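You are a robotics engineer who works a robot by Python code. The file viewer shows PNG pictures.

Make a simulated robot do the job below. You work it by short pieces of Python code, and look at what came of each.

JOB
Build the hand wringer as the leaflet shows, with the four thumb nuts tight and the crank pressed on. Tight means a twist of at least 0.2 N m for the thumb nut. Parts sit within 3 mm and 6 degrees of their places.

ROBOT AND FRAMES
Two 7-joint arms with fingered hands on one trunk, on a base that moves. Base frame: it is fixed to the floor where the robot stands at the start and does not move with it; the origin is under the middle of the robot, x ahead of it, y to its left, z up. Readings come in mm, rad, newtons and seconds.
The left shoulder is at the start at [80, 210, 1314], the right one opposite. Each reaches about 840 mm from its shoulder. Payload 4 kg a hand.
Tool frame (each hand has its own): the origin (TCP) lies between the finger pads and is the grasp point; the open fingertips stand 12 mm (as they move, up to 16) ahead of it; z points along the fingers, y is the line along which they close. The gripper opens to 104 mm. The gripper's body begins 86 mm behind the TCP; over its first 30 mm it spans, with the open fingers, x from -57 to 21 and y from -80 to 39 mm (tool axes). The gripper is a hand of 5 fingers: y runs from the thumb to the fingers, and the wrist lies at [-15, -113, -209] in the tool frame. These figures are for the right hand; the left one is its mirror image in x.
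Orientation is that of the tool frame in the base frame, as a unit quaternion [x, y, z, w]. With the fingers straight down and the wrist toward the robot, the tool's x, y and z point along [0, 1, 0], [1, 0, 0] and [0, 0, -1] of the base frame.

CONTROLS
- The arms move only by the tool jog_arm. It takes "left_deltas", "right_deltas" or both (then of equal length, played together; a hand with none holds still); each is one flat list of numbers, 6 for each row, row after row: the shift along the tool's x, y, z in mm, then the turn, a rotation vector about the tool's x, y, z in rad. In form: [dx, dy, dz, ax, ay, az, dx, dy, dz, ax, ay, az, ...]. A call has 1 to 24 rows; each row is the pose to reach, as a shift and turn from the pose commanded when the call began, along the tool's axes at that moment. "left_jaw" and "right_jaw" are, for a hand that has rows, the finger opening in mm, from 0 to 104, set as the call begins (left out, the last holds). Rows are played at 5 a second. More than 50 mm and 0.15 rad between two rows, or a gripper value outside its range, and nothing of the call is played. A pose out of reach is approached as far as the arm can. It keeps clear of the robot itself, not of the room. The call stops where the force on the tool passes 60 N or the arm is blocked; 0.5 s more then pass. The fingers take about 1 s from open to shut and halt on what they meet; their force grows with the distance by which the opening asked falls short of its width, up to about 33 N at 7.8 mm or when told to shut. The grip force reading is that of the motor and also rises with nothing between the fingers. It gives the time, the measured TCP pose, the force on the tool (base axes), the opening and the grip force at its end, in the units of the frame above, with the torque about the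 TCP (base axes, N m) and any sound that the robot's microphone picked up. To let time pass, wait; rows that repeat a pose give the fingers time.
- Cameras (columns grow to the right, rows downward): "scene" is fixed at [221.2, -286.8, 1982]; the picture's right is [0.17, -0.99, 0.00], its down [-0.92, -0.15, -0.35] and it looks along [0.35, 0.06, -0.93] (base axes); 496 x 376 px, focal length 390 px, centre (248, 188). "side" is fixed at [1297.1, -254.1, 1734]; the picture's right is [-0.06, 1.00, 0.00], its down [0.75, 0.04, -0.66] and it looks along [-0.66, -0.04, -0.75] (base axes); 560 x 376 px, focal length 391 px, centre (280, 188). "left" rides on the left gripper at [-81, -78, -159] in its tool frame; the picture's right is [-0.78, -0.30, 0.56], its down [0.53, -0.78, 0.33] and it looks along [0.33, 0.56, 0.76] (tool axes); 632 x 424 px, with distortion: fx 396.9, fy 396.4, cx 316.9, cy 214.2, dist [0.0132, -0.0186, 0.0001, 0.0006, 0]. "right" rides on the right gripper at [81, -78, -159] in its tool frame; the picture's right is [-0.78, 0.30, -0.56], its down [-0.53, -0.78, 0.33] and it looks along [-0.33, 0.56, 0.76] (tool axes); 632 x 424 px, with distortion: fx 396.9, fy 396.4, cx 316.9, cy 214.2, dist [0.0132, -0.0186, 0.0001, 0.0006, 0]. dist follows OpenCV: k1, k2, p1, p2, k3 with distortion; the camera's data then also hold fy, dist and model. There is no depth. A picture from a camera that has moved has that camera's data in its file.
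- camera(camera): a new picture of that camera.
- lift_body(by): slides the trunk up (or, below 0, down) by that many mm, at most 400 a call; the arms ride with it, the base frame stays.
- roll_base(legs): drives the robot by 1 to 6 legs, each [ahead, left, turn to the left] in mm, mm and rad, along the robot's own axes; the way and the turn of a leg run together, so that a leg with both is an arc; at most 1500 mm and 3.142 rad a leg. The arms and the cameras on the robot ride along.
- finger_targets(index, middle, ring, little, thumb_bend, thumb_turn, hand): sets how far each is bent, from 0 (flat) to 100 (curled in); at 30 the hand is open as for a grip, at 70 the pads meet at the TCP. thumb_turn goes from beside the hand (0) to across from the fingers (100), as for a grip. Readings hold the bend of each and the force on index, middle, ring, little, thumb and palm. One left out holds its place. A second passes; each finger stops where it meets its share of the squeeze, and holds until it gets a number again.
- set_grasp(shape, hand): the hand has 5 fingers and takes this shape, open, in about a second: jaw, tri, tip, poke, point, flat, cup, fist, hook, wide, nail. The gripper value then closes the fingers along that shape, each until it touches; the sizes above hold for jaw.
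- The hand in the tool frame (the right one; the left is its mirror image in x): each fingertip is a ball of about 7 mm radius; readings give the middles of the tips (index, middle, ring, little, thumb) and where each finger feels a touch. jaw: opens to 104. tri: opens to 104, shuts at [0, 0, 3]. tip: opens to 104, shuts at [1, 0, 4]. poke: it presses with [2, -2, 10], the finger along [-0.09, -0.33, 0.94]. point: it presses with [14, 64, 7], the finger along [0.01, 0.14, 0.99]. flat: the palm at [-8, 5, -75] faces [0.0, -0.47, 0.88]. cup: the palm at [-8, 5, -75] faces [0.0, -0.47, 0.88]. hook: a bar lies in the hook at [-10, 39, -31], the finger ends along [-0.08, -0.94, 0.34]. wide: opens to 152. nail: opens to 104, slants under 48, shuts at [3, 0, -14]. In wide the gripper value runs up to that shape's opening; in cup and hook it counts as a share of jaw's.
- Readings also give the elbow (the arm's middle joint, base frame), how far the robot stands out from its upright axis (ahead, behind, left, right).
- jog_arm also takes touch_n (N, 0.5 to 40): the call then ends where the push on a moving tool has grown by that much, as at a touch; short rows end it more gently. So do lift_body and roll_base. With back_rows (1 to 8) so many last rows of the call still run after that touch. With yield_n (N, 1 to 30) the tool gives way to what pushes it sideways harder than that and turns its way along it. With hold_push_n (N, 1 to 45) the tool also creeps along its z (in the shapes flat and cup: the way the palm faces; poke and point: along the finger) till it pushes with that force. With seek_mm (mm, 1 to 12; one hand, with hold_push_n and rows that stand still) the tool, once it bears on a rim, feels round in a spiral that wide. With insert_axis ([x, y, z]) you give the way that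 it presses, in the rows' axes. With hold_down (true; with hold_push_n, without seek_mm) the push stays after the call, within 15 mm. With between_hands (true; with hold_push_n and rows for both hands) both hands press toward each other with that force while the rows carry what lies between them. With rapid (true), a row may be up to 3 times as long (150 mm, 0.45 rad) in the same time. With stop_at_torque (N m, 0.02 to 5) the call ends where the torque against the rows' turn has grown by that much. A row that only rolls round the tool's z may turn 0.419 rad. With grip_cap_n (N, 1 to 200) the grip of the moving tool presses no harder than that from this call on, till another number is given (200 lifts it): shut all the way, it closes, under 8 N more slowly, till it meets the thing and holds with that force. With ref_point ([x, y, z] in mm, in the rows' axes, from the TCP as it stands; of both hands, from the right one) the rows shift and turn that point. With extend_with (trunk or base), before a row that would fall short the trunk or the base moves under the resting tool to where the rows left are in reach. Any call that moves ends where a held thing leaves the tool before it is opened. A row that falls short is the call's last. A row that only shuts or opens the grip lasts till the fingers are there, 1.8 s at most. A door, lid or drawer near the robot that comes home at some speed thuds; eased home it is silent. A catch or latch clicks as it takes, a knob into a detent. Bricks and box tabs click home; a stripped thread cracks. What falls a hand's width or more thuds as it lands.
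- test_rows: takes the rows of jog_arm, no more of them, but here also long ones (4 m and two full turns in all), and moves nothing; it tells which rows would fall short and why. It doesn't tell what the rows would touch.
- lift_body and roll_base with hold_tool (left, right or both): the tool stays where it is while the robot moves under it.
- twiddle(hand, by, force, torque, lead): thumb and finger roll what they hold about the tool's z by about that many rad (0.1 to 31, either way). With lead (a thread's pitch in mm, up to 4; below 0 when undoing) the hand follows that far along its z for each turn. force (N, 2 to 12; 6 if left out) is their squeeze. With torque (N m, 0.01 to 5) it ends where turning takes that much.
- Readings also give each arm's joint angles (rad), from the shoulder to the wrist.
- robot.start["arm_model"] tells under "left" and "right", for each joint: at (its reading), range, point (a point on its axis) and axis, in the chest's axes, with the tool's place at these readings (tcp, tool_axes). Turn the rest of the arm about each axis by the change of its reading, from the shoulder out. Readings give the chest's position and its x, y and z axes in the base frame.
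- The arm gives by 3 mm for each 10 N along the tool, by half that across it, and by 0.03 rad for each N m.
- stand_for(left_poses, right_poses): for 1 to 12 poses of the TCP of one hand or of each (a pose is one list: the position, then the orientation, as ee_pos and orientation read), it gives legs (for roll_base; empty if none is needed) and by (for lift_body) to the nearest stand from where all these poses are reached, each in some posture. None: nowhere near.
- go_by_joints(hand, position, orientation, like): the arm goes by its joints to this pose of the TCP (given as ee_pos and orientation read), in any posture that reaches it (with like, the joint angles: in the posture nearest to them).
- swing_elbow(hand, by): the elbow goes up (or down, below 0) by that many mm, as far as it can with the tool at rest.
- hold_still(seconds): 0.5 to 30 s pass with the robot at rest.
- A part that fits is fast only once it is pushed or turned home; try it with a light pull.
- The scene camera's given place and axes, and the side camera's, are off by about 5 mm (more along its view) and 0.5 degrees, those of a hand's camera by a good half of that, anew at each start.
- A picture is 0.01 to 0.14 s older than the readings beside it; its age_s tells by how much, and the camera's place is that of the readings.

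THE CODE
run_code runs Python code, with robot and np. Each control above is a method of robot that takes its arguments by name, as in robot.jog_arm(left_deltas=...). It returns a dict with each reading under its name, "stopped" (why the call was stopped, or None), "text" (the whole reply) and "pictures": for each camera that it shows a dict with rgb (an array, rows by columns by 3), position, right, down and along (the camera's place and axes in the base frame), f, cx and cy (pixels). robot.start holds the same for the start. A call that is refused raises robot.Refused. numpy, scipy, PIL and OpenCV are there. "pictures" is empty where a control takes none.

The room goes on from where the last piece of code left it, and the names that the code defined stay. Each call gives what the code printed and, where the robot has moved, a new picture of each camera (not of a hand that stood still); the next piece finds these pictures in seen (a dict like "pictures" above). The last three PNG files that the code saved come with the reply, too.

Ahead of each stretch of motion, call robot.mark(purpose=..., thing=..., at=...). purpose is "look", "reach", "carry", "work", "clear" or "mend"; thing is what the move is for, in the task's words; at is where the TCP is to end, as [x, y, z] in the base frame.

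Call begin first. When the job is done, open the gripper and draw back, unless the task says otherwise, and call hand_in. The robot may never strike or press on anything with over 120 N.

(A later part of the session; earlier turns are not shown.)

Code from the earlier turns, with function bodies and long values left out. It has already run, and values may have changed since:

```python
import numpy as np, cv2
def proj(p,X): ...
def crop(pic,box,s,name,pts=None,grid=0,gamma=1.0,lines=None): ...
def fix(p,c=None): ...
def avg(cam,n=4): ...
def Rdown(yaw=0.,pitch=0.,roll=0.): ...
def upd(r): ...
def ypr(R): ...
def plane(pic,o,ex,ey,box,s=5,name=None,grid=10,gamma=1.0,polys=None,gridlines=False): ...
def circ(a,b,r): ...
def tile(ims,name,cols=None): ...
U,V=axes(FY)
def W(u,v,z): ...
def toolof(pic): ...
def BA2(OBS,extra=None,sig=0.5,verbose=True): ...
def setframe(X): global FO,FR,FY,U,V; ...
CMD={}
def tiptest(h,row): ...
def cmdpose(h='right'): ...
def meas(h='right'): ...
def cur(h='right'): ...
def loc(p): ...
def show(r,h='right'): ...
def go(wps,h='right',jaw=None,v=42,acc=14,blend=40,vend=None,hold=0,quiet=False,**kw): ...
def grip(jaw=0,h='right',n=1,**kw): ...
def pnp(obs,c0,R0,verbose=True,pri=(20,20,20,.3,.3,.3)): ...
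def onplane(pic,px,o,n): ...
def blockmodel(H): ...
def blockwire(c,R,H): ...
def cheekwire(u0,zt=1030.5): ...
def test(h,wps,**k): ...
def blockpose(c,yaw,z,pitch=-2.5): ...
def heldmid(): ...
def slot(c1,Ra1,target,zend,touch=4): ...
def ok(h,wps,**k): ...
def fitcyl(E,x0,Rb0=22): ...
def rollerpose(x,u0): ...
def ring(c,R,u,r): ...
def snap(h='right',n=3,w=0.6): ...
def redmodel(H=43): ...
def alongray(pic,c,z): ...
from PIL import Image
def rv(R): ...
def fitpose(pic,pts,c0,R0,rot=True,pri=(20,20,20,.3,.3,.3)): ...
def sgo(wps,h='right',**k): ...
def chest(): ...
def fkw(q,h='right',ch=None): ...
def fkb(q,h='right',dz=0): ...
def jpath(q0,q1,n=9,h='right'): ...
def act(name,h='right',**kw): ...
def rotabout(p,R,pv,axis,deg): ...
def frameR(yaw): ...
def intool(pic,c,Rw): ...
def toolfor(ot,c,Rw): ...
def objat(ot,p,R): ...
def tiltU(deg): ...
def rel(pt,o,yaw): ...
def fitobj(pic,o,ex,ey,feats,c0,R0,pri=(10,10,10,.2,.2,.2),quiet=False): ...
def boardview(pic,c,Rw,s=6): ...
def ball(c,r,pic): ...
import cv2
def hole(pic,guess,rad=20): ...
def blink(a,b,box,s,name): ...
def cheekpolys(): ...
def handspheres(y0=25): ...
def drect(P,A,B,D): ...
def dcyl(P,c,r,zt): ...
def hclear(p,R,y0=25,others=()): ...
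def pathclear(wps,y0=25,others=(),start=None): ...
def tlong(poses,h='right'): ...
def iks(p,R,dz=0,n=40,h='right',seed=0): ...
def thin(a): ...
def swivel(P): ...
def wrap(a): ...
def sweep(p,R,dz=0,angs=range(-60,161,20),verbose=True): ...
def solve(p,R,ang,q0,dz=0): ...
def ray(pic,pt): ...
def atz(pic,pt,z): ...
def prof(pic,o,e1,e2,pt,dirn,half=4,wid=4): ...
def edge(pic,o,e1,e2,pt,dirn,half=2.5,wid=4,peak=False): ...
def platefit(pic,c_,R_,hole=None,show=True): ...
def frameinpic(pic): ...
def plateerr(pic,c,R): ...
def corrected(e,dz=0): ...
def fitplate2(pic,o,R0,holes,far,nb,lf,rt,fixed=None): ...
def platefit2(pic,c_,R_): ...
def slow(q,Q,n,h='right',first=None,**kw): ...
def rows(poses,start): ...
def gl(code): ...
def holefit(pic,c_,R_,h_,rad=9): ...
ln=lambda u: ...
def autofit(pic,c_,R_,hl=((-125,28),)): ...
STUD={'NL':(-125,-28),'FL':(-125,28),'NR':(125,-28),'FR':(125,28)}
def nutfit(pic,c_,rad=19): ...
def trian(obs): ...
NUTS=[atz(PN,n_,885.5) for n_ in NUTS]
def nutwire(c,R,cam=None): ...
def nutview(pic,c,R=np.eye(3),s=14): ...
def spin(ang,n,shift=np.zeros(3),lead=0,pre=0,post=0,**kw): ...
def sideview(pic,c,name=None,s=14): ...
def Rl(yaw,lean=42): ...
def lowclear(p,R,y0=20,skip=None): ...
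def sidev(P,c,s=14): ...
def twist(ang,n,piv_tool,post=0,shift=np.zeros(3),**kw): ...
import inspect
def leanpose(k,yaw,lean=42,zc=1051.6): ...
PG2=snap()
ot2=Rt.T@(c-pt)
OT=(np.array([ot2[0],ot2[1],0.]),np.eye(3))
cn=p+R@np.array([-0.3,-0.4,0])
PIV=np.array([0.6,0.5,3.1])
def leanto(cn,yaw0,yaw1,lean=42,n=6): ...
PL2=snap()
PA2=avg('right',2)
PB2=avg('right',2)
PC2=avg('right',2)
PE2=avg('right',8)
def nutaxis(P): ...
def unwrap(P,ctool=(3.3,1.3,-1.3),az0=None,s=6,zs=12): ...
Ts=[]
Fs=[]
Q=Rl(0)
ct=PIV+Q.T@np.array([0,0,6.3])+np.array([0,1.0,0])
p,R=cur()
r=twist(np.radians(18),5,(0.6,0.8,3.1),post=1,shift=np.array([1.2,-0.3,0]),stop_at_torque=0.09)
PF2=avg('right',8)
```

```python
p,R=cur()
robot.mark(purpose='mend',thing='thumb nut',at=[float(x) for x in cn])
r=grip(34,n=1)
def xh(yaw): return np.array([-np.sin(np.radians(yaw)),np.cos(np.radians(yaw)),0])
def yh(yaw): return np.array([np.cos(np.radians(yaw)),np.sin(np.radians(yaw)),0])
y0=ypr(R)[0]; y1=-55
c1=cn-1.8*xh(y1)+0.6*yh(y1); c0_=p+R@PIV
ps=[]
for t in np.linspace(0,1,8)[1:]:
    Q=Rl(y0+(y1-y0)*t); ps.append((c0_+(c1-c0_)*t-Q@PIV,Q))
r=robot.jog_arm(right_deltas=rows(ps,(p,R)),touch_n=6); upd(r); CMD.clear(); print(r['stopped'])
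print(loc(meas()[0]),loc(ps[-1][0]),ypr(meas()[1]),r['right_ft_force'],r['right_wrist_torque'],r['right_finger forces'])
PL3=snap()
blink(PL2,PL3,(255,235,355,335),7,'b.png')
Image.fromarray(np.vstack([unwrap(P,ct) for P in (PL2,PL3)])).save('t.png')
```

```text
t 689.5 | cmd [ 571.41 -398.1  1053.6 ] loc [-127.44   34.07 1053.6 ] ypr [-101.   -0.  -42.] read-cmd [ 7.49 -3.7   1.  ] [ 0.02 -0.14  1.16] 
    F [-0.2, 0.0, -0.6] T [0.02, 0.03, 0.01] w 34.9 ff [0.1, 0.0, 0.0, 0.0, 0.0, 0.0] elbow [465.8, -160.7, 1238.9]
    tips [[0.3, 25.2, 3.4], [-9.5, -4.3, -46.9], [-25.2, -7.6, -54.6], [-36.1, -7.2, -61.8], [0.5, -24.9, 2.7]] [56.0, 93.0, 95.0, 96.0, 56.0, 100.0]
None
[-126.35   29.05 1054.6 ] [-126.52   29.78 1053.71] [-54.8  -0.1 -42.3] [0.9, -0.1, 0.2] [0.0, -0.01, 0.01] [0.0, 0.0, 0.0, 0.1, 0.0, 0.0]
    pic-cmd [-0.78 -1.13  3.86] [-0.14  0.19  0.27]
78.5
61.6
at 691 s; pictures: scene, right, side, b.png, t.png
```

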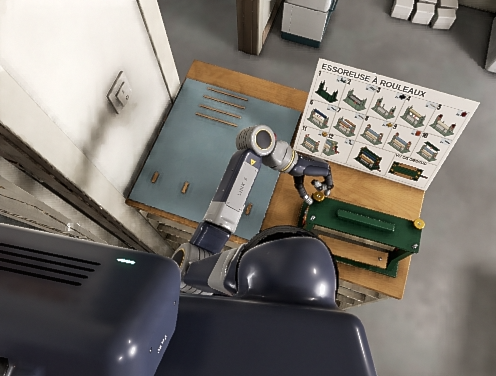

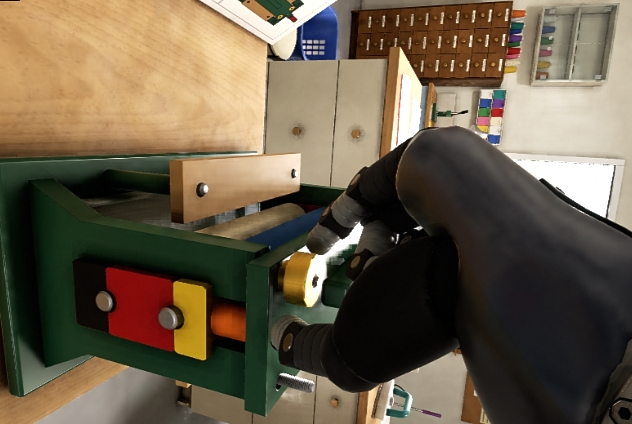

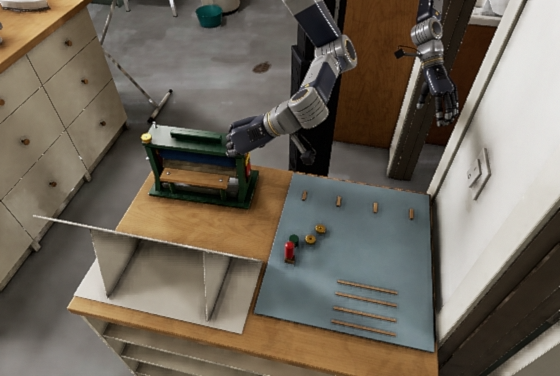

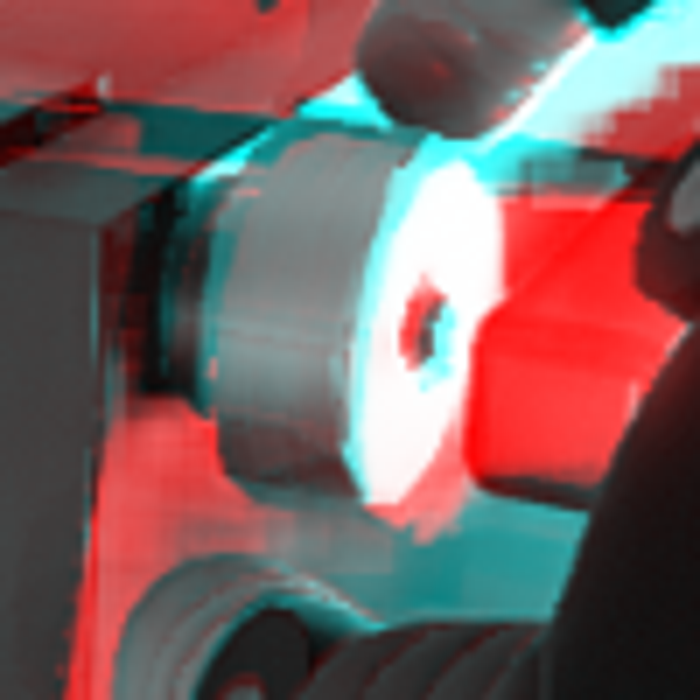

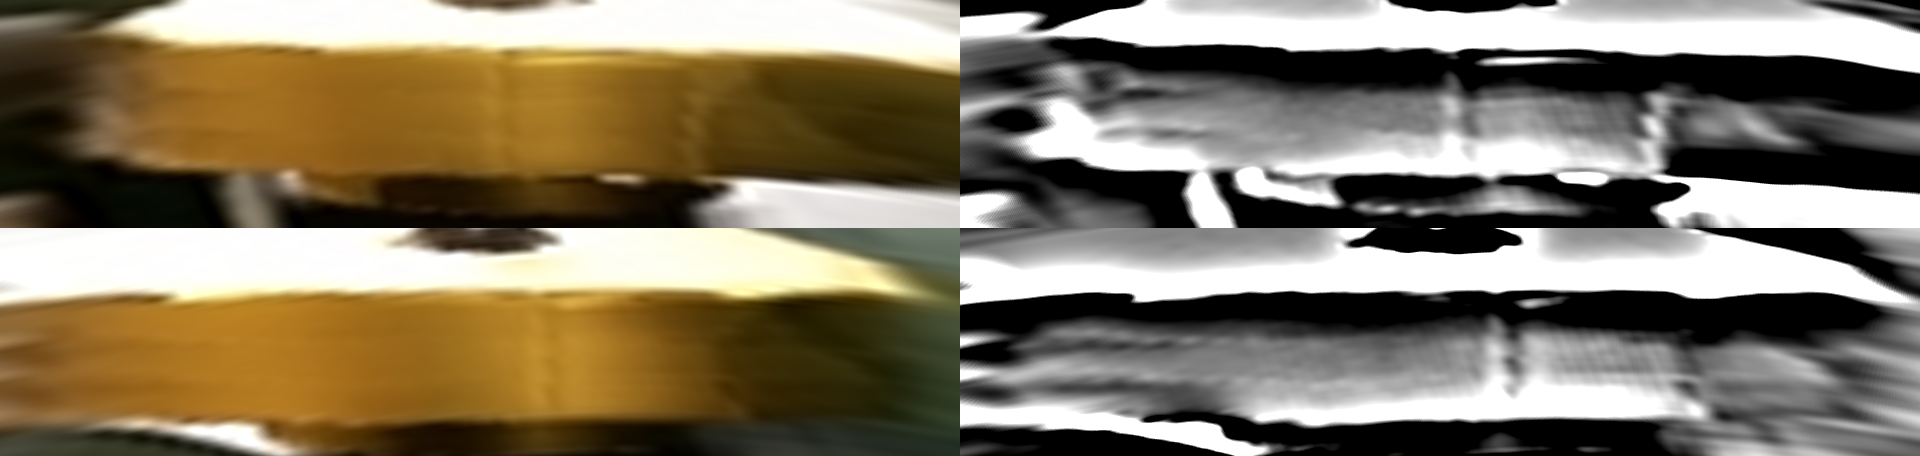

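```python
p,R=cur()
q=p+np.array([0,0,-1.0])+0.6*yh(-55)
r=robot.jog_arm(right_deltas=rows([(q,R)],(p,R)),right_jaw=0); upd(r); CMD.clear()
r=grip(0); print(r['right_touch'])
T0=r['right_wrist_torque'][2]
PA3=avg('right',4)
robot.mark(purpose='work',thing='thumb nut',at=[float(x) for x in q])
r=twist(np.radians(18),5,(0.6,0.8,3.1),post=1,stop_at_torque=float(max(0.2,0.28-T0)))
print(r['right_touch'], loc(cur()[0]))
PB3=avg('right',4)
Image.fromarray(np.vstack([unwrap(P,ct) for P in (PL3,PA3,PB3)])).save('t.png')
```

```text
t 692.7 | cmd [ 567.36 -398.96 1052.92] loc [-126.11   30.15 1052.92] ypr [-55.  -0. -42.] read-cmd [-0.76 -0.24  0.58] [-0.16  0.24 -0.19] 
    F [-0.8, 1.1, 0.2] T [-0.03, -0.02, -0.01] w 16.7 ff [30.0, 0.0, 0.1, 0.0, 30.2, 0.1] elbow [319.3, -153.9, 1179.1]
    tips [[0.3, 17.1, 4.3], [-9.1, -3.2, -51.4], [-25.5, -7.1, -59.4], [-34.5, -8.5, -64.8], [0.9, -16.3, 1.7]] [61.0, 95.0, 97.0, 98.0, 62.0, 100.0]
[[0.8, 14.4, 3.5], None, None, None, [0.5, -12.7, 3.5]]
t 695.0 stopped: None []
pos [-125.34   32.49 1051.9 ] [-72.6  -0.5 -41.9] F [0.6, -2.0, -0.5] T [-0.1, -0.06, 0.26] w 15.2 [33.3, 0.1, 0.0, 0.0, 31.1, 0.1] [1.3, 16.7, 4.0] [-1.8, -17.5, 2.7]
[[-0.1, 12.5, 4.2], None, None, None, [-2.4, -13.0, 1.7]] [-125.81   30.51 1052.82]
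61.6
61.3
44.3
at 695 s; pictures: scene, right, side, t.png
```

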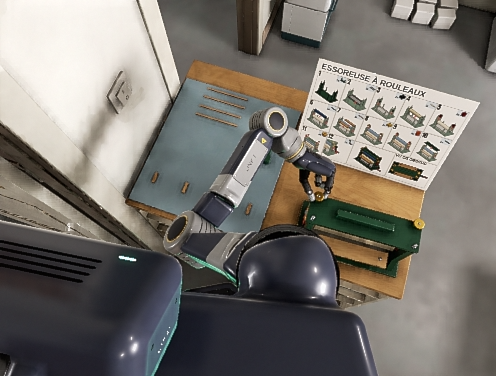

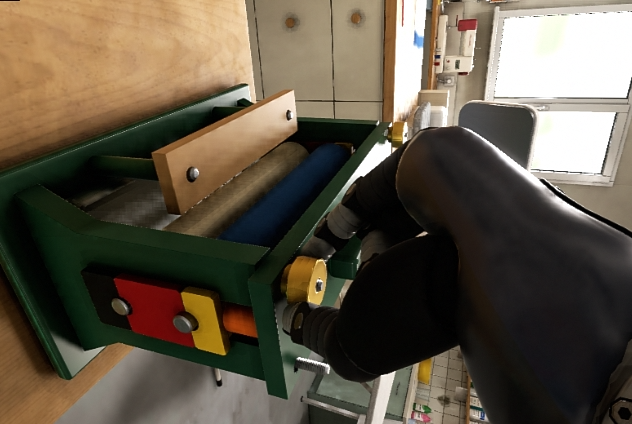

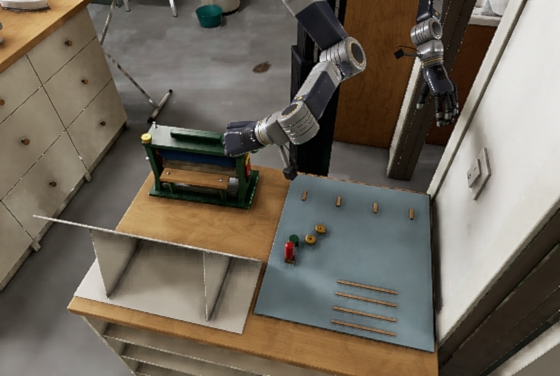

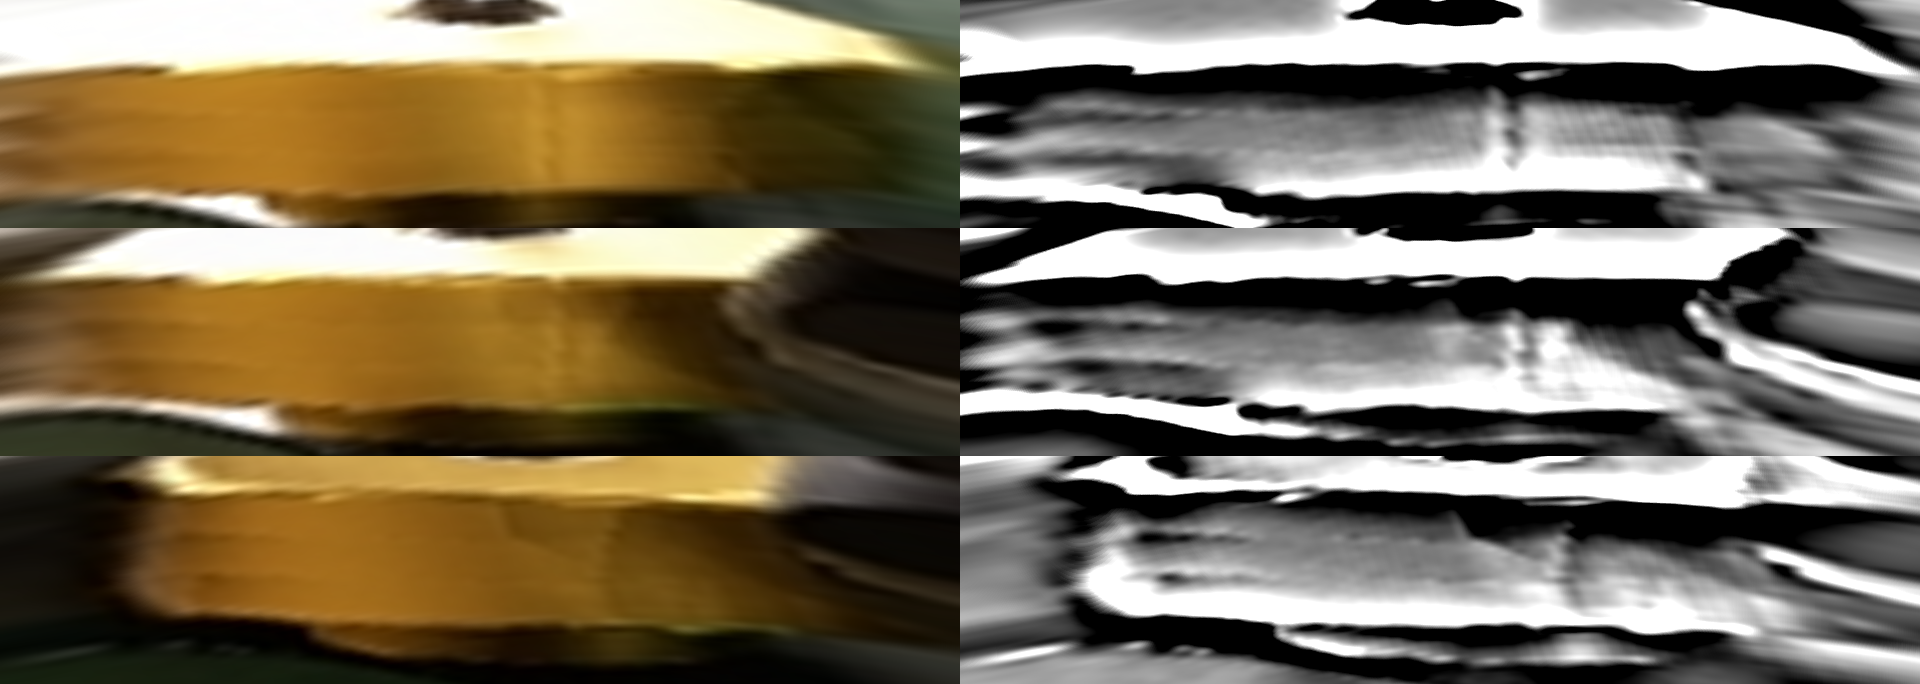

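```python
r=twist(np.radians(6),2,(0.6,0.8,3.1),post=1,shift=-0.4*xh(-76),stop_at_torque=0.08)
print(r['right_touch'], loc(cur()[0]))
PC3=avg('right',4)
Image.fromarray(np.vstack([unwrap(P,ct) for P in (PA3,PB3,PC3)])).save('t.png')
```

```text
t 696.1 stopped: None []
pos [-124.83   32.45 1052.  ] [-78.6  -0.  -42. ] F [-0.8, -1.3, 1.6] T [-0.09, -0.04, 0.31] w 15.2 [32.7, 0.1, 0.1, 0.0, 32.0, 0.0] [1.3, 16.7, 4.0] [-1.8, -17.5, 2.7]
[[-0.4, 11.8, 2.9], None, None, None, [-2.0, -13.9, 1.6]] [-125.57   30.41 1052.78]
61.3
44.3
38.1
at 696 s; pictures: scene, right, side, t.png
```

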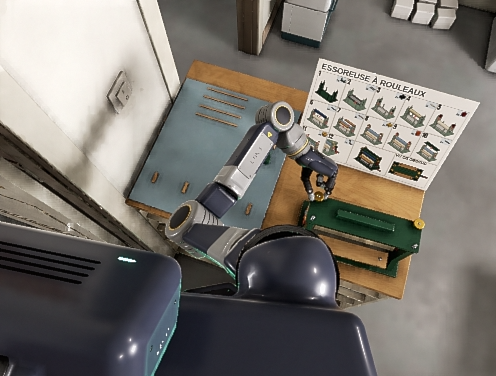

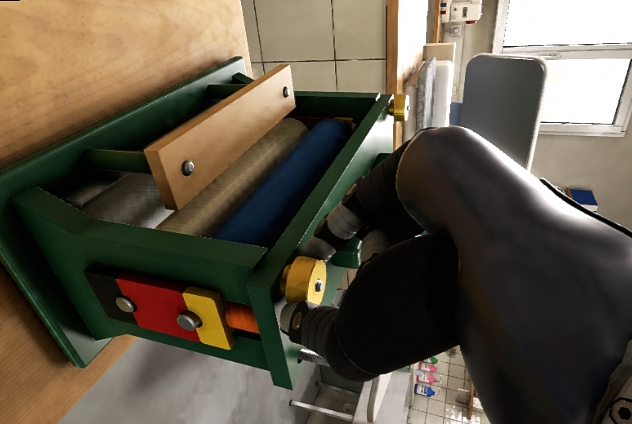

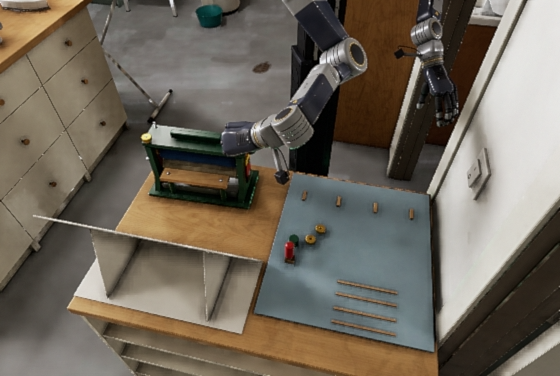

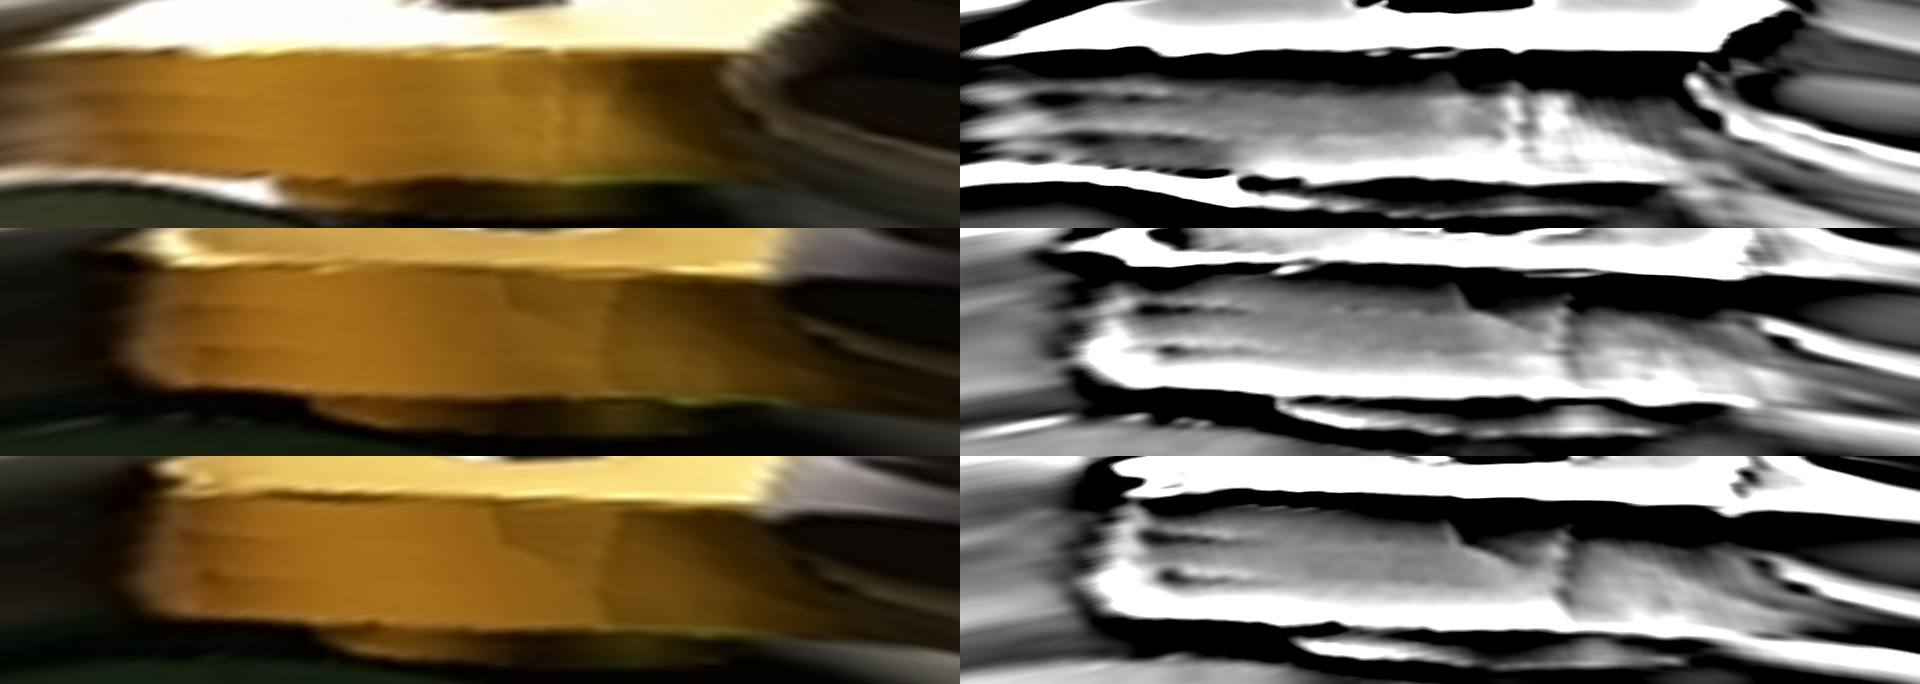

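```python
for i in (0,1):
    for yaw in (35.5,5.5):
        print(i,yaw,hclear(np.array([*NUTS[i][:2],883.4]),Rdown(yaw),20))
crop(PL3,(180,230,340,424),5,'c.png',gamma=0.6)
p,R=cur()
Rp=Rdown(35.5); n0=np.array([*NUTS[0][:2],926.])
wps=[(p+np.array([0,0,48.]),Rl(-70,32)),(np.array([650,-270,1090.]),Rdown(-15,0,-8)),(n0+np.array([-6,-4,90.]),Rdown(28)),(n0,Rp)]
print(pathclear(wps), ok('right',wps))
for yaw in (55,45,35):
    u,v=STUD['NL']
    ps=wps+[(W(u,v,1110),Rdown(yaw)),(W(u,v,1055),Rdown(yaw)),leanpose('NL',yaw),leanpose('NL',yaw-25),leanpose('NL',yaw-55)]
    print(yaw,tlong(ps)[:60].replace('\n',' '),[lowclear(*leanpose('NL',yaw-a),skip='NL')[:3] for a in (0,25,55)])
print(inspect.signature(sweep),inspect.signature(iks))
```

```text
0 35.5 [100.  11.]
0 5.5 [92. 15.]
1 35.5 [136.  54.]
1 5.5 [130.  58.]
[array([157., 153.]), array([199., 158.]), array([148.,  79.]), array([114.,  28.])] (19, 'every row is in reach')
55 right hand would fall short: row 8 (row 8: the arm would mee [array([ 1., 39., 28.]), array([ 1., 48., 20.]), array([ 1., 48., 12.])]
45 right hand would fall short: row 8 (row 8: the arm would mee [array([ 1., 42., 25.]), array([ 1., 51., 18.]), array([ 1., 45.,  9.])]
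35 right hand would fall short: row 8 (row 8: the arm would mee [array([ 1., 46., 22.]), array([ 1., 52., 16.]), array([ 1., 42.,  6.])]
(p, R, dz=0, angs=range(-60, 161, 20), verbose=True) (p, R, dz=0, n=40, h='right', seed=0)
at 696 s; pictures: scene, side, c.png
```

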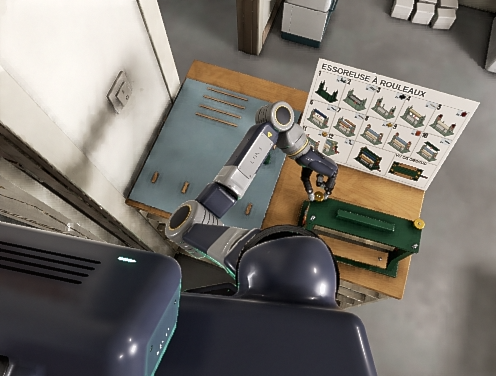

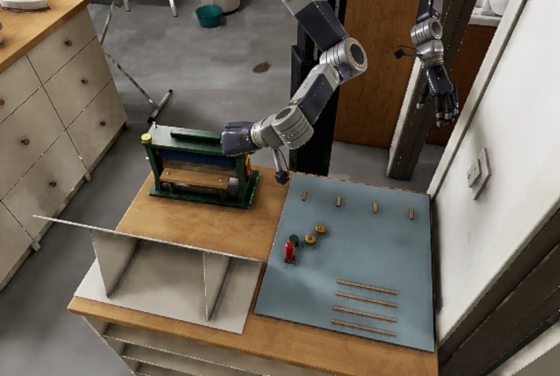

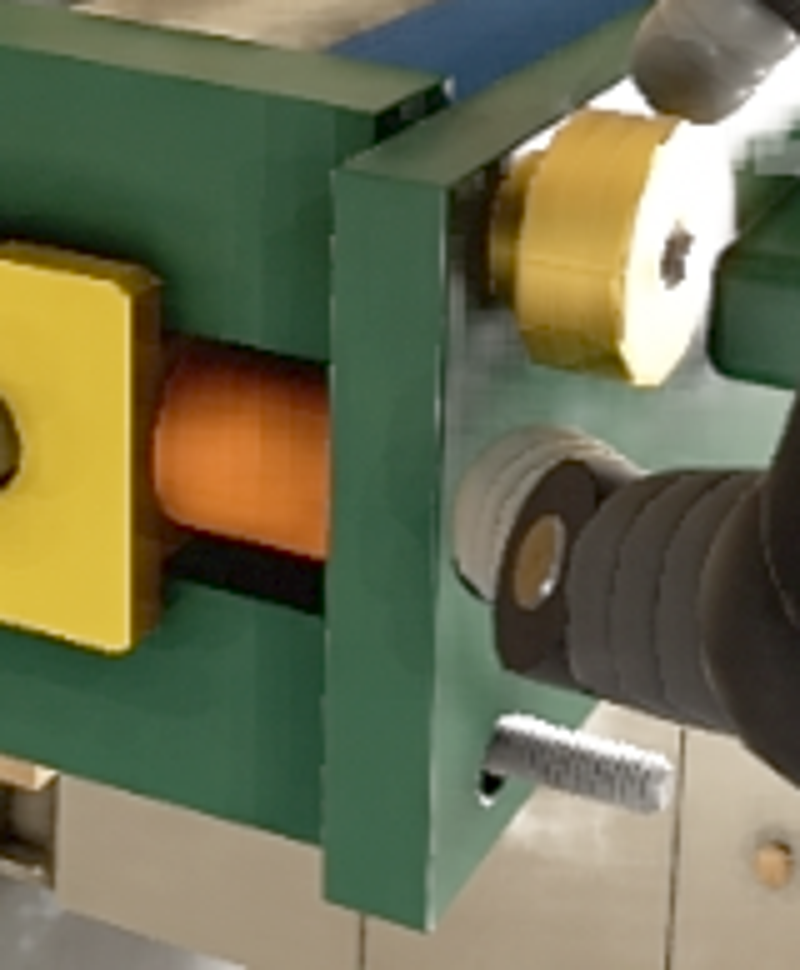

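```python
u,v=STUD['NL']
def test(k,wps,yaw,lean,tw=(0,17,34,50)):
    u,v=STUD[k]
    ps=wps+[(W(u,v,1110),Rdown(yaw)),(W(u,v,1055),Rdown(yaw))]+[leanpose(k,yaw-a,lean) for a in tw]
    print(k,yaw,lean,tlong(ps)[:170].replace('\n',' '),[int(lowclear(*leanpose(k,yaw-a,lean),skip=k)[1:].min()) for a in tw])
for pick in (5.5,35.5):
    Rp=Rdown(pick)
    wps=[(p+np.array([0,0,48.]),Rl(-70,32)),(np.array([650,-270,1090.]),Rdown(-25,0,-8)),(n0+np.array([-6,-4,90.]),Rdown(pick-5)),(n0,Rp)]
    for yaw,lean in ((45,42),(35,42),(20,42),(35,25),(45,-35),(20,-35),(-45,42)):
        test('NL',wps,yaw,lean)
```

```text
NL 45 42 right hand would fall short: row 8 (row 8: the arm would meet the robot's body; short by 0.0 mm and 0.157 rad; another posture of the arm reaches the last pose; with exte [25, 20, 16, 11]
NL 35 42 right hand would fall short: row 8 (row 8: the arm would meet the robot's body; short by 0.0 mm and 0.157 rad; another posture of the arm reaches the last pose; with exte [22, 18, 13, 7]
NL 20 42 every row is in reach right fingertips at the last pose, as now bent (base frame): [[523.0, -402.0, 1051.0], [524.0, -363.0, 1104.0], [519.0, -368.0, 1120.0], [515.0, -37 [18, 13, 7, 4]
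NL 35 25 every row is in reach right fingertips at the last pose, as now bent (base frame): [[524.0, -398.0, 1051.0], [511.0, -377.0, 1111.0], [506.0, -387.0, 1124.0], [503.0, -39 [22, 17, 11, 8]
NL 45 -35 every row is in reach right fingertips at the last pose, as now bent (base frame): [[525.0, -394.0, 1051.0], [503.0, -436.0, 1096.0], [500.0, -453.0, 1092.0], [498.0, -46 [-1, 6, -3, -4]
NL 20 -35 every row is in reach right fingertips at the last pose, as now bent (base frame): [[523.0, -401.0, 1051.0], [486.0, -430.0, 1096.0], [475.0, -443.0, 1092.0], [468.0, -45 [3, -4, -2, 7]
NL -45 42 every row is in reach right fingertips at the last pose, as now bent (base frame): [[508.0, -409.0, 1051.0], [543.0, -394.0, 1104.0], [536.0, -391.0, 1120.0], [531.0, -39 [5, 9, 17, 18]
NL 45 42 right hand would fall short: row 8 (row 8: the arm would meet the robot's body; short by 0.0 mm and 0.244 rad; another posture of the arm reaches the last pose; with exte [25, 20, 16, 11]
NL 35 42 right hand would fall short: row 8 (row 8: the arm would meet the robot's body; short by 0.0 mm and 0.262 rad; another posture of the arm reaches the last pose; with exte [22, 18, 13, 7]
NL 20 42 every row is in reach right fingertips at the last pose, as now bent (base frame): [[523.0, -402.0, 1051.0], [524.0, -363.0, 1104.0], [519.0, -368.0, 1120.0], [515.0, -37 [18, 13, 7, 4]
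NL 35 25 every row is in reach right fingertips at the last pose, as now bent (base frame): [[524.0, -398.0, 1051.0], [511.0, -377.0, 1111.0], [506.0, -387.0, 1124.0], [503.0, -39 [22, 17, 11, 8]
NL 45 -35 every row is in reach right fingertips at the last pose, as now bent (base frame): [[525.0, -394.0, 1051.0], [503.0, -436.0, 1096.0], [500.0, -453.0, 1092.0], [498.0, -46 [-1, 6, -3, -4]
NL 20 -35 every row is in reach right fingertips at the last pose, as now bent (base frame): [[523.0, -401.0, 1051.0], [486.0, -430.0, 1096.0], [475.0, -443.0, 1092.0], [468.0, -45 [3, -4, -2, 7]
NL -45 42 every row is in reach right fingertips at the last pose, as now bent (base frame): [[508.0, -409.0, 1051.0], [543.0, -394.0, 1104.0], [536.0, -391.0, 1120.0], [531.0, -39 [5, 9, 17, 18]
at 696 s; pictures: scene, side
```

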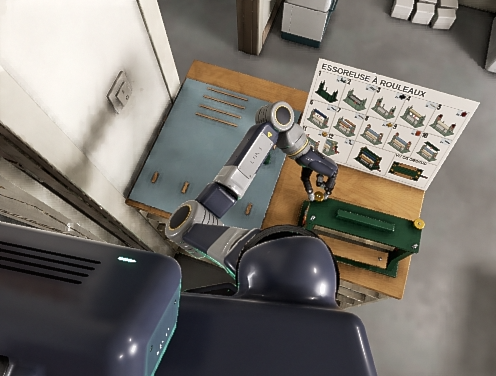

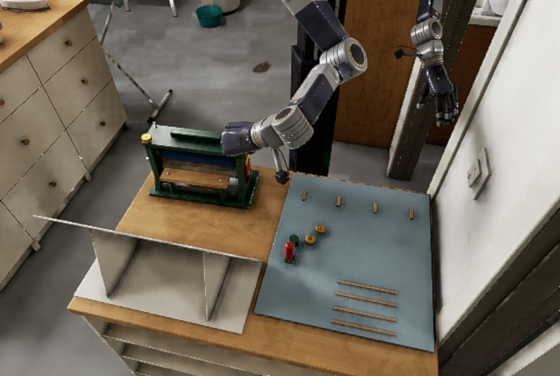

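```python
p,R=cur()
Rp=Rdown(5.5); n0=np.array([NUTS[0][0]-0.1,NUTS[0][1]-0.3,926.])
wps=[(p+np.array([0,0,48.]),Rl(-70,32)),(np.array([650,-270,1090.]),Rdown(-28,0,-8)),(n0+np.array([-6,-2,90.]),Rdown(0)),(n0,Rp)]
print(pathclear(wps))
robot.mark(purpose='clear',thing='thumb nut',at=[float(x) for x in wps[0][0]])
r=grip(36,n=1); print(r['right_finger forces'],r['right_wrist_torque'],r['right_ft_force'],r['right_grip_width'])
robot.mark(purpose='reach',thing='thumb nut',at=[float(n0[0]),float(n0[1]),883.4])
r=sgo(wps,jaw=38)
PN3=snap()
c0=np.array([*NUTS[0][:2],885.5])
c,d=nutfit(PN3,c0); print(c,d,c-c0)
tile([nutview(PN3,c)],'t.png')
```

```text
[array([157., 153.]), array([197., 159.]), array([151.,  74.]), array([109.,  26.])]
t 698.3 | cmd [ 567.56 -399.53 1052.78] loc [-125.57   30.41 1052.78] ypr [-79.  -0. -42.] read-cmd [-1.16  0.43 -0.88] [-0.21 -0.09 -0.09] 
    F [0.3, 0.3, 0.8] T [0.01, 0.04, 0.0] w 35.5 ff [0.6, 0.1, 0.1, 0.1, 0.1, 0.0] elbow [394.7, -142.6, 1208.4]
    tips [[0.3, 25.2, 4.2], [-9.1, -4.3, -48.1], [-25.0, -6.7, -55.5], [-36.0, -8.1, -61.8], [0.0, -25.7, 3.4]] [56.0, 93.0, 95.0, 96.0, 56.0, 100.0]
[0.6, 0.1, 0.1, 0.1, 0.1, 0.0] [0.01, 0.04, 0.0] [0.3, 0.3, 0.8] 35.5
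t 702.0 | cmd [ 718.03 -204.78  926.  ] loc [-336.44  157.29  926.  ] ypr [5.5 0.  0. ] read-cmd [ 0.07 -0.22 -3.4 ] [-0.09  0.24 -0.23] 
    F [-0.3, 0.0, -0.4] T [-0.02, -0.03, 0.01] w 37.3 ff [0.0, 0.0, 0.0, 0.1, 0.1, 0.0] elbow [308.0, -198.0, 1153.8]
    pic-cmd [ 0.71  0.15 -1.6 ] [-0.02  0.17 -0.25]
[ 716.53 -204.34  885.5 ] 6.55237647334688 [-1.61  0.14  0.  ]
at 702 s; pictures: scene, right, side, t.png
```

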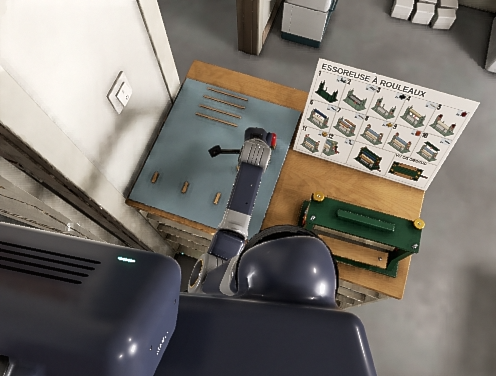

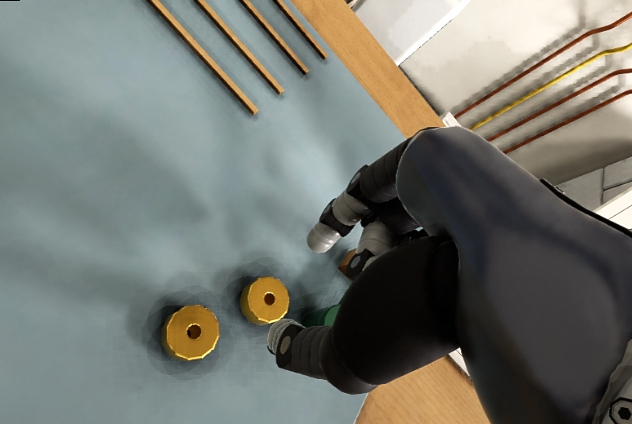

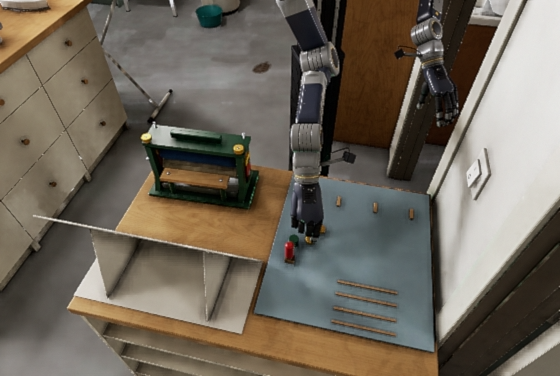

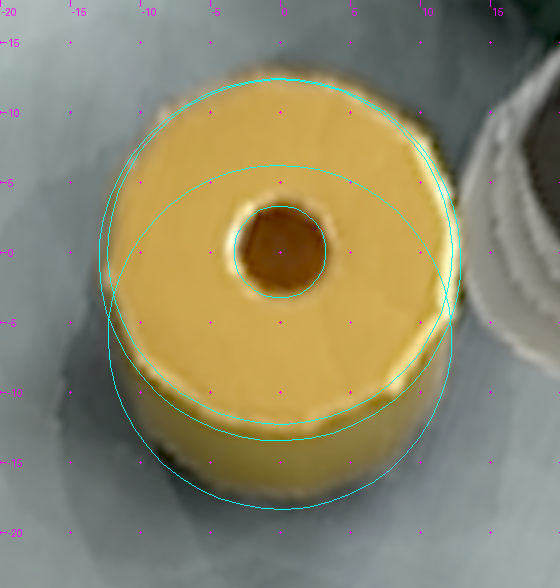

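```python
g=np.array([716.3,-204.7,884.4])
r=sgo([(g,Rp)],v=20,acc=8,touch_n=6)
r=grip(10,grip_cap_n=9)
PG3=snap()
print(r['right_touch'])
blink(PG2,PG3,(250,235,350,335),7,'b.png')
```

```text
t 704.0 | cmd [ 716.3 -204.7  884.4] loc [-336.32  155.57  884.4 ] ypr [5.5 0.  0. ] read-cmd [-0.1 -0.1  0. ] [-0.09  0.24 -0.23] 
    F [0.5, 1.2, 0.7] T [0.0, -0.03, -0.03] w 37.3 ff [0.1, 0.0, 0.0, 0.0, 0.0, 0.0] elbow [313.8, -206.5, 1150.7]
t 705.7 | cmd [ 716.3 -204.7  884.4] loc [-336.32  155.57  884.4 ] ypr [5.5 0.  0. ] read-cmd [-0.1 -0.1  0.1] [-0.09  0.24 -0.23] 
    F [0.3, 0.5, 1.0] T [-0.04, 0.01, 0.04] w 20.5 ff [8.9, 0.0, 0.0, 0.0, 8.9, 0.0] elbow [310.8, -204.8, 1151.3]
    tips [[-0.6, 17.3, 3.6], [-8.7, -3.6, -57.6], [-24.5, -6.8, -64.5], [-36.4, -7.0, -68.1], [-0.2, -17.8, 3.4]] [62.0, 100.0, 100.0, 100.0, 62.0, 100.0]
    pic-cmd [1.03 0.73 0.89] [ 0.08  0.09 -0.19]
[[0.2, 12.8, 4.1], None, None, None, [0.3, -13.2, 3.7]]
at 706 s; pictures: scene, right, side, b.png
```

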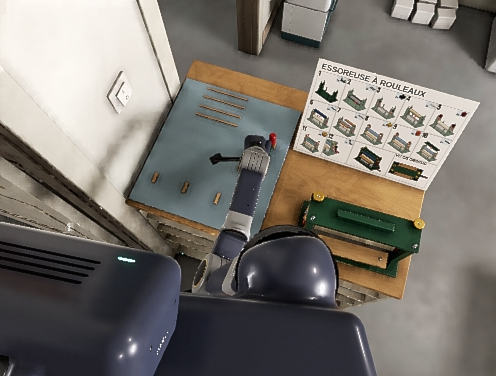

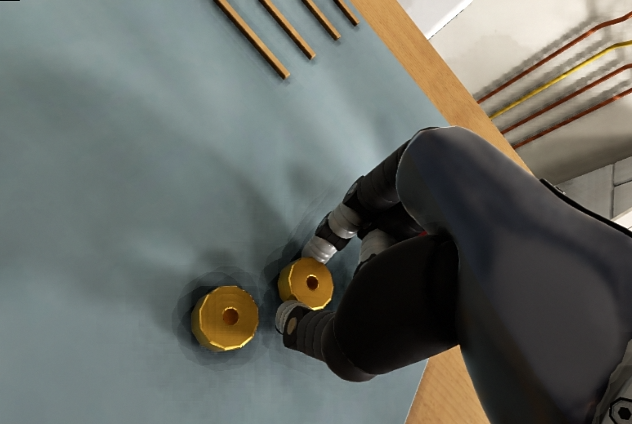

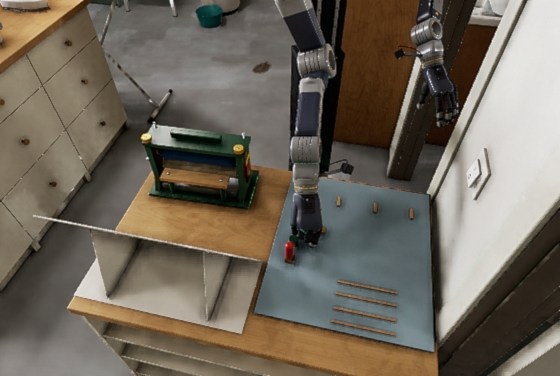

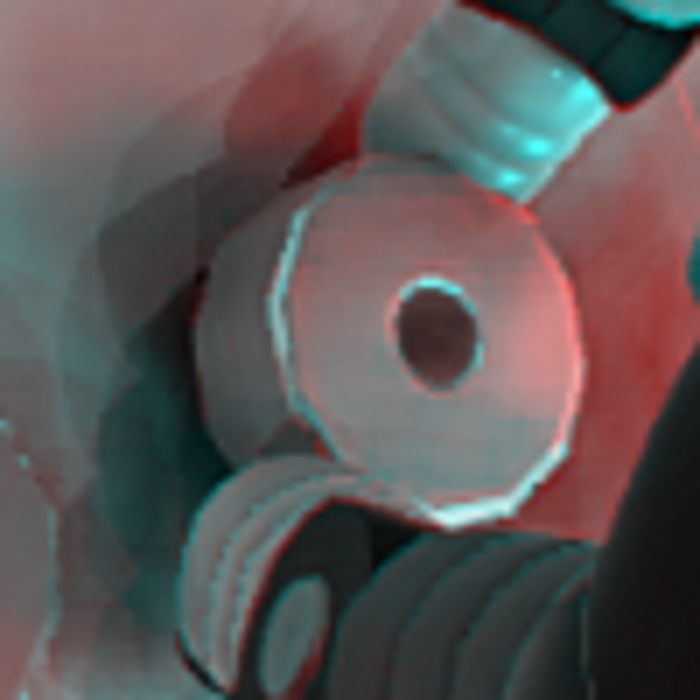

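```python
Rs=Rdown(10); u,v=STUD['NL']
h=W(u-1.0,v+1.2,1094.)-Rs@OT[0]
p,R=cur()
wps=[(p+np.array([0,0,80.]),Rp),(np.array([625,-275,1070.]),Rdown(8)),(h+np.array([16,18,14.]),Rs),(h,Rs)]
print(pathclear(wps),[loc(w[0]) for w in wps])
robot.mark(purpose='carry',thing='thumb nut',at=[float(h[0]),float(h[1]),1059.])
r=sgo(wps,v=32,acc=9)
PH3=snap()
print(r['right_touch'],r['right_finger forces'])
blink(PG3,PH3,(250,235,350,335),7,'b.png')
pt,Rt=toolof(PH3); print('nut',loc(pt+Rt@ot2),'cam',loc(fix(PH3)['position']))
ims=[plane(PH3,W(u,v,z),U,V,(-10,10,-10,10),s=25,gamma=0.9,grid=2,polys=[circ(0,0,rr)]) for z,rr in ((1061.,2.2),(1042.,3.))]
tile(ims,'t.png')
```

```text
[array([93., 17.]), array([126.,  42.]), array([207., 160.]), array([293., 278.])] [array([-336.32,  155.57,  964.4 ]), array([-255.92,   73.03, 1070.  ]), array([-146.37,  -12.58, 1108.  ]), array([-126.63,  -26.39, 1094.  ])]
t 709.3 | cmd [ 511.27 -391.89 1094.  ] loc [-126.63  -26.39 1094.  ] ypr [10.  0.  0.] read-cmd [1.63 0.59 2.1 ] [-0.09  0.07 -0.18] 
    F [0.2, 0.1, -0.8] T [0.0, -0.01, 0.02] w 20.6 ff [8.8, 0.1, 0.0, 0.0, 8.8, 0.0] elbow [304.7, -180.9, 1163.1]
    pic-cmd [-0.24 -0.1   2.43] [-0.11  0.01 -0.12]
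[[0.1, 13.3, 3.7], None, None, None, [0.7, -13.3, 2.6]] [8.8, 0.1, 0.0, 0.0, 8.8, 0.0]
nut [-125.92  -26.94 1096.89] cam [-178.79 -125.89 1252.16]
at 709 s; pictures: scene, right, side, b.png, t.png
```

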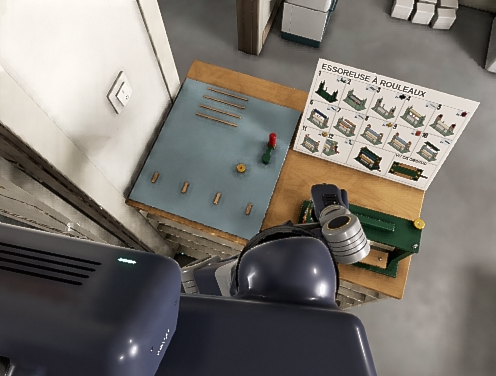

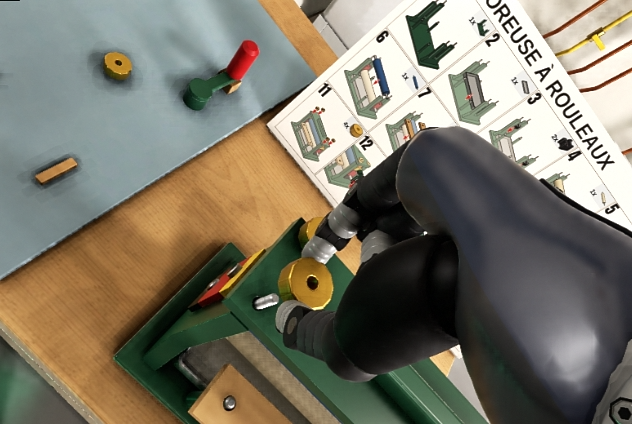

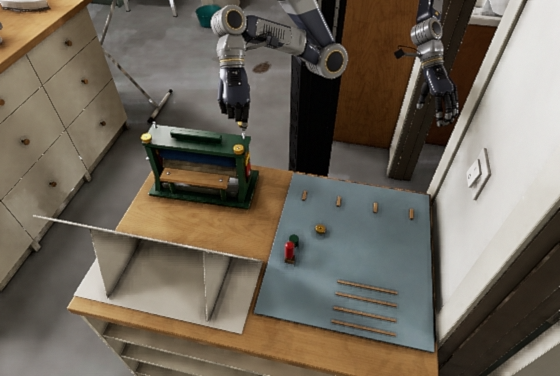

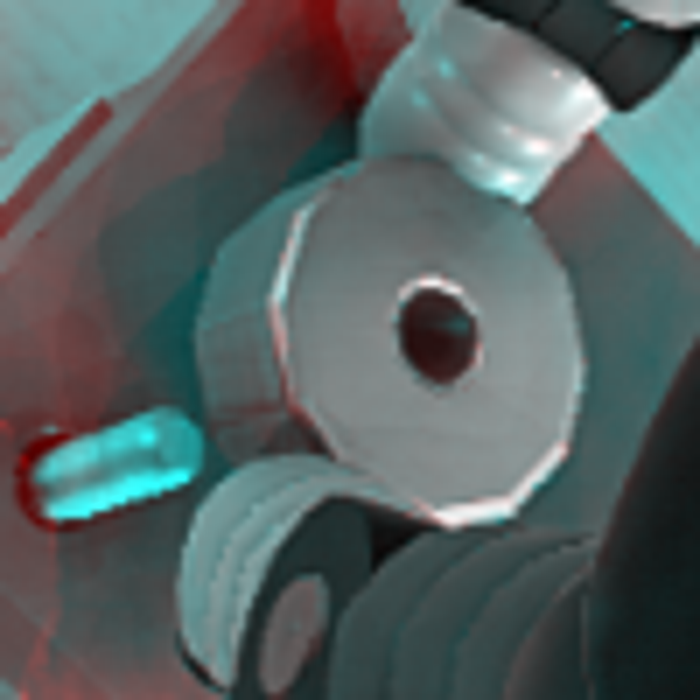

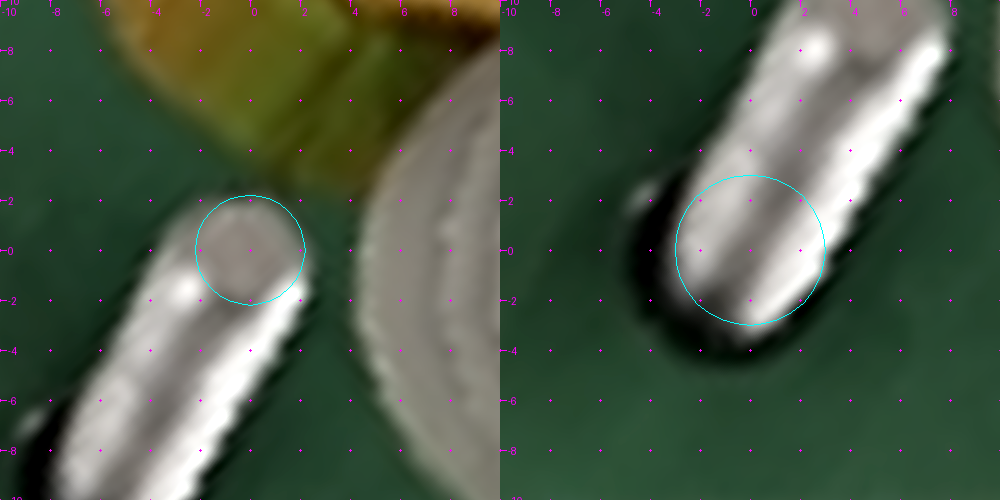

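```python
p,R=cur()
q=p+0.9*U-0.8*V
r=sgo([(np.array([q[0],q[1],1080.]),R),(np.array([q[0],q[1],1055.]),R)],v=8,acc=4,blend=4,touch_n=2.5)
print(r['stopped'],loc(meas()[0]),r['right_touch'])
PD3=snap()
crop(PD3,(235,235,355,335),7,'c.png',gamma=0.7)
```

```text
t 711.6 | cmd [ 510.42 -392.74 1058.  ] loc [-125.69  -27.13 1058.  ] ypr [10.  0.  0.] read-cmd [-0.12 -0.16  1.7 ] [-0.09  0.07 -0.2 ] 
    F [0.4, 0.3, -0.2] T [0.02, -0.01, -0.03] w 20.0 ff [9.1, 0.1, 0.0, 0.0, 7.9, 0.0] elbow [324.1, -149.3, 1181.1]
   > stopped in row 6 (right hand): the force on the tool changed by as much as was asked; the commanded pose now lies on the row's line, as far along as the tool got
stopped in row 6 (right hand): the force on the tool changed by as much as was asked; the commanded pose now lies on the row's line, as far along as the tool got [-125.52  -27.23 1059.7 ] [[-0.3, 13.0, 4.0], None, None, None, [-0.4, -12.5, 2.7]]
    pic-cmd [-1.04  1.09  2.36] [-0.11  0.12 -0.17]
at 712 s; pictures: scene, right, side, c.png
```

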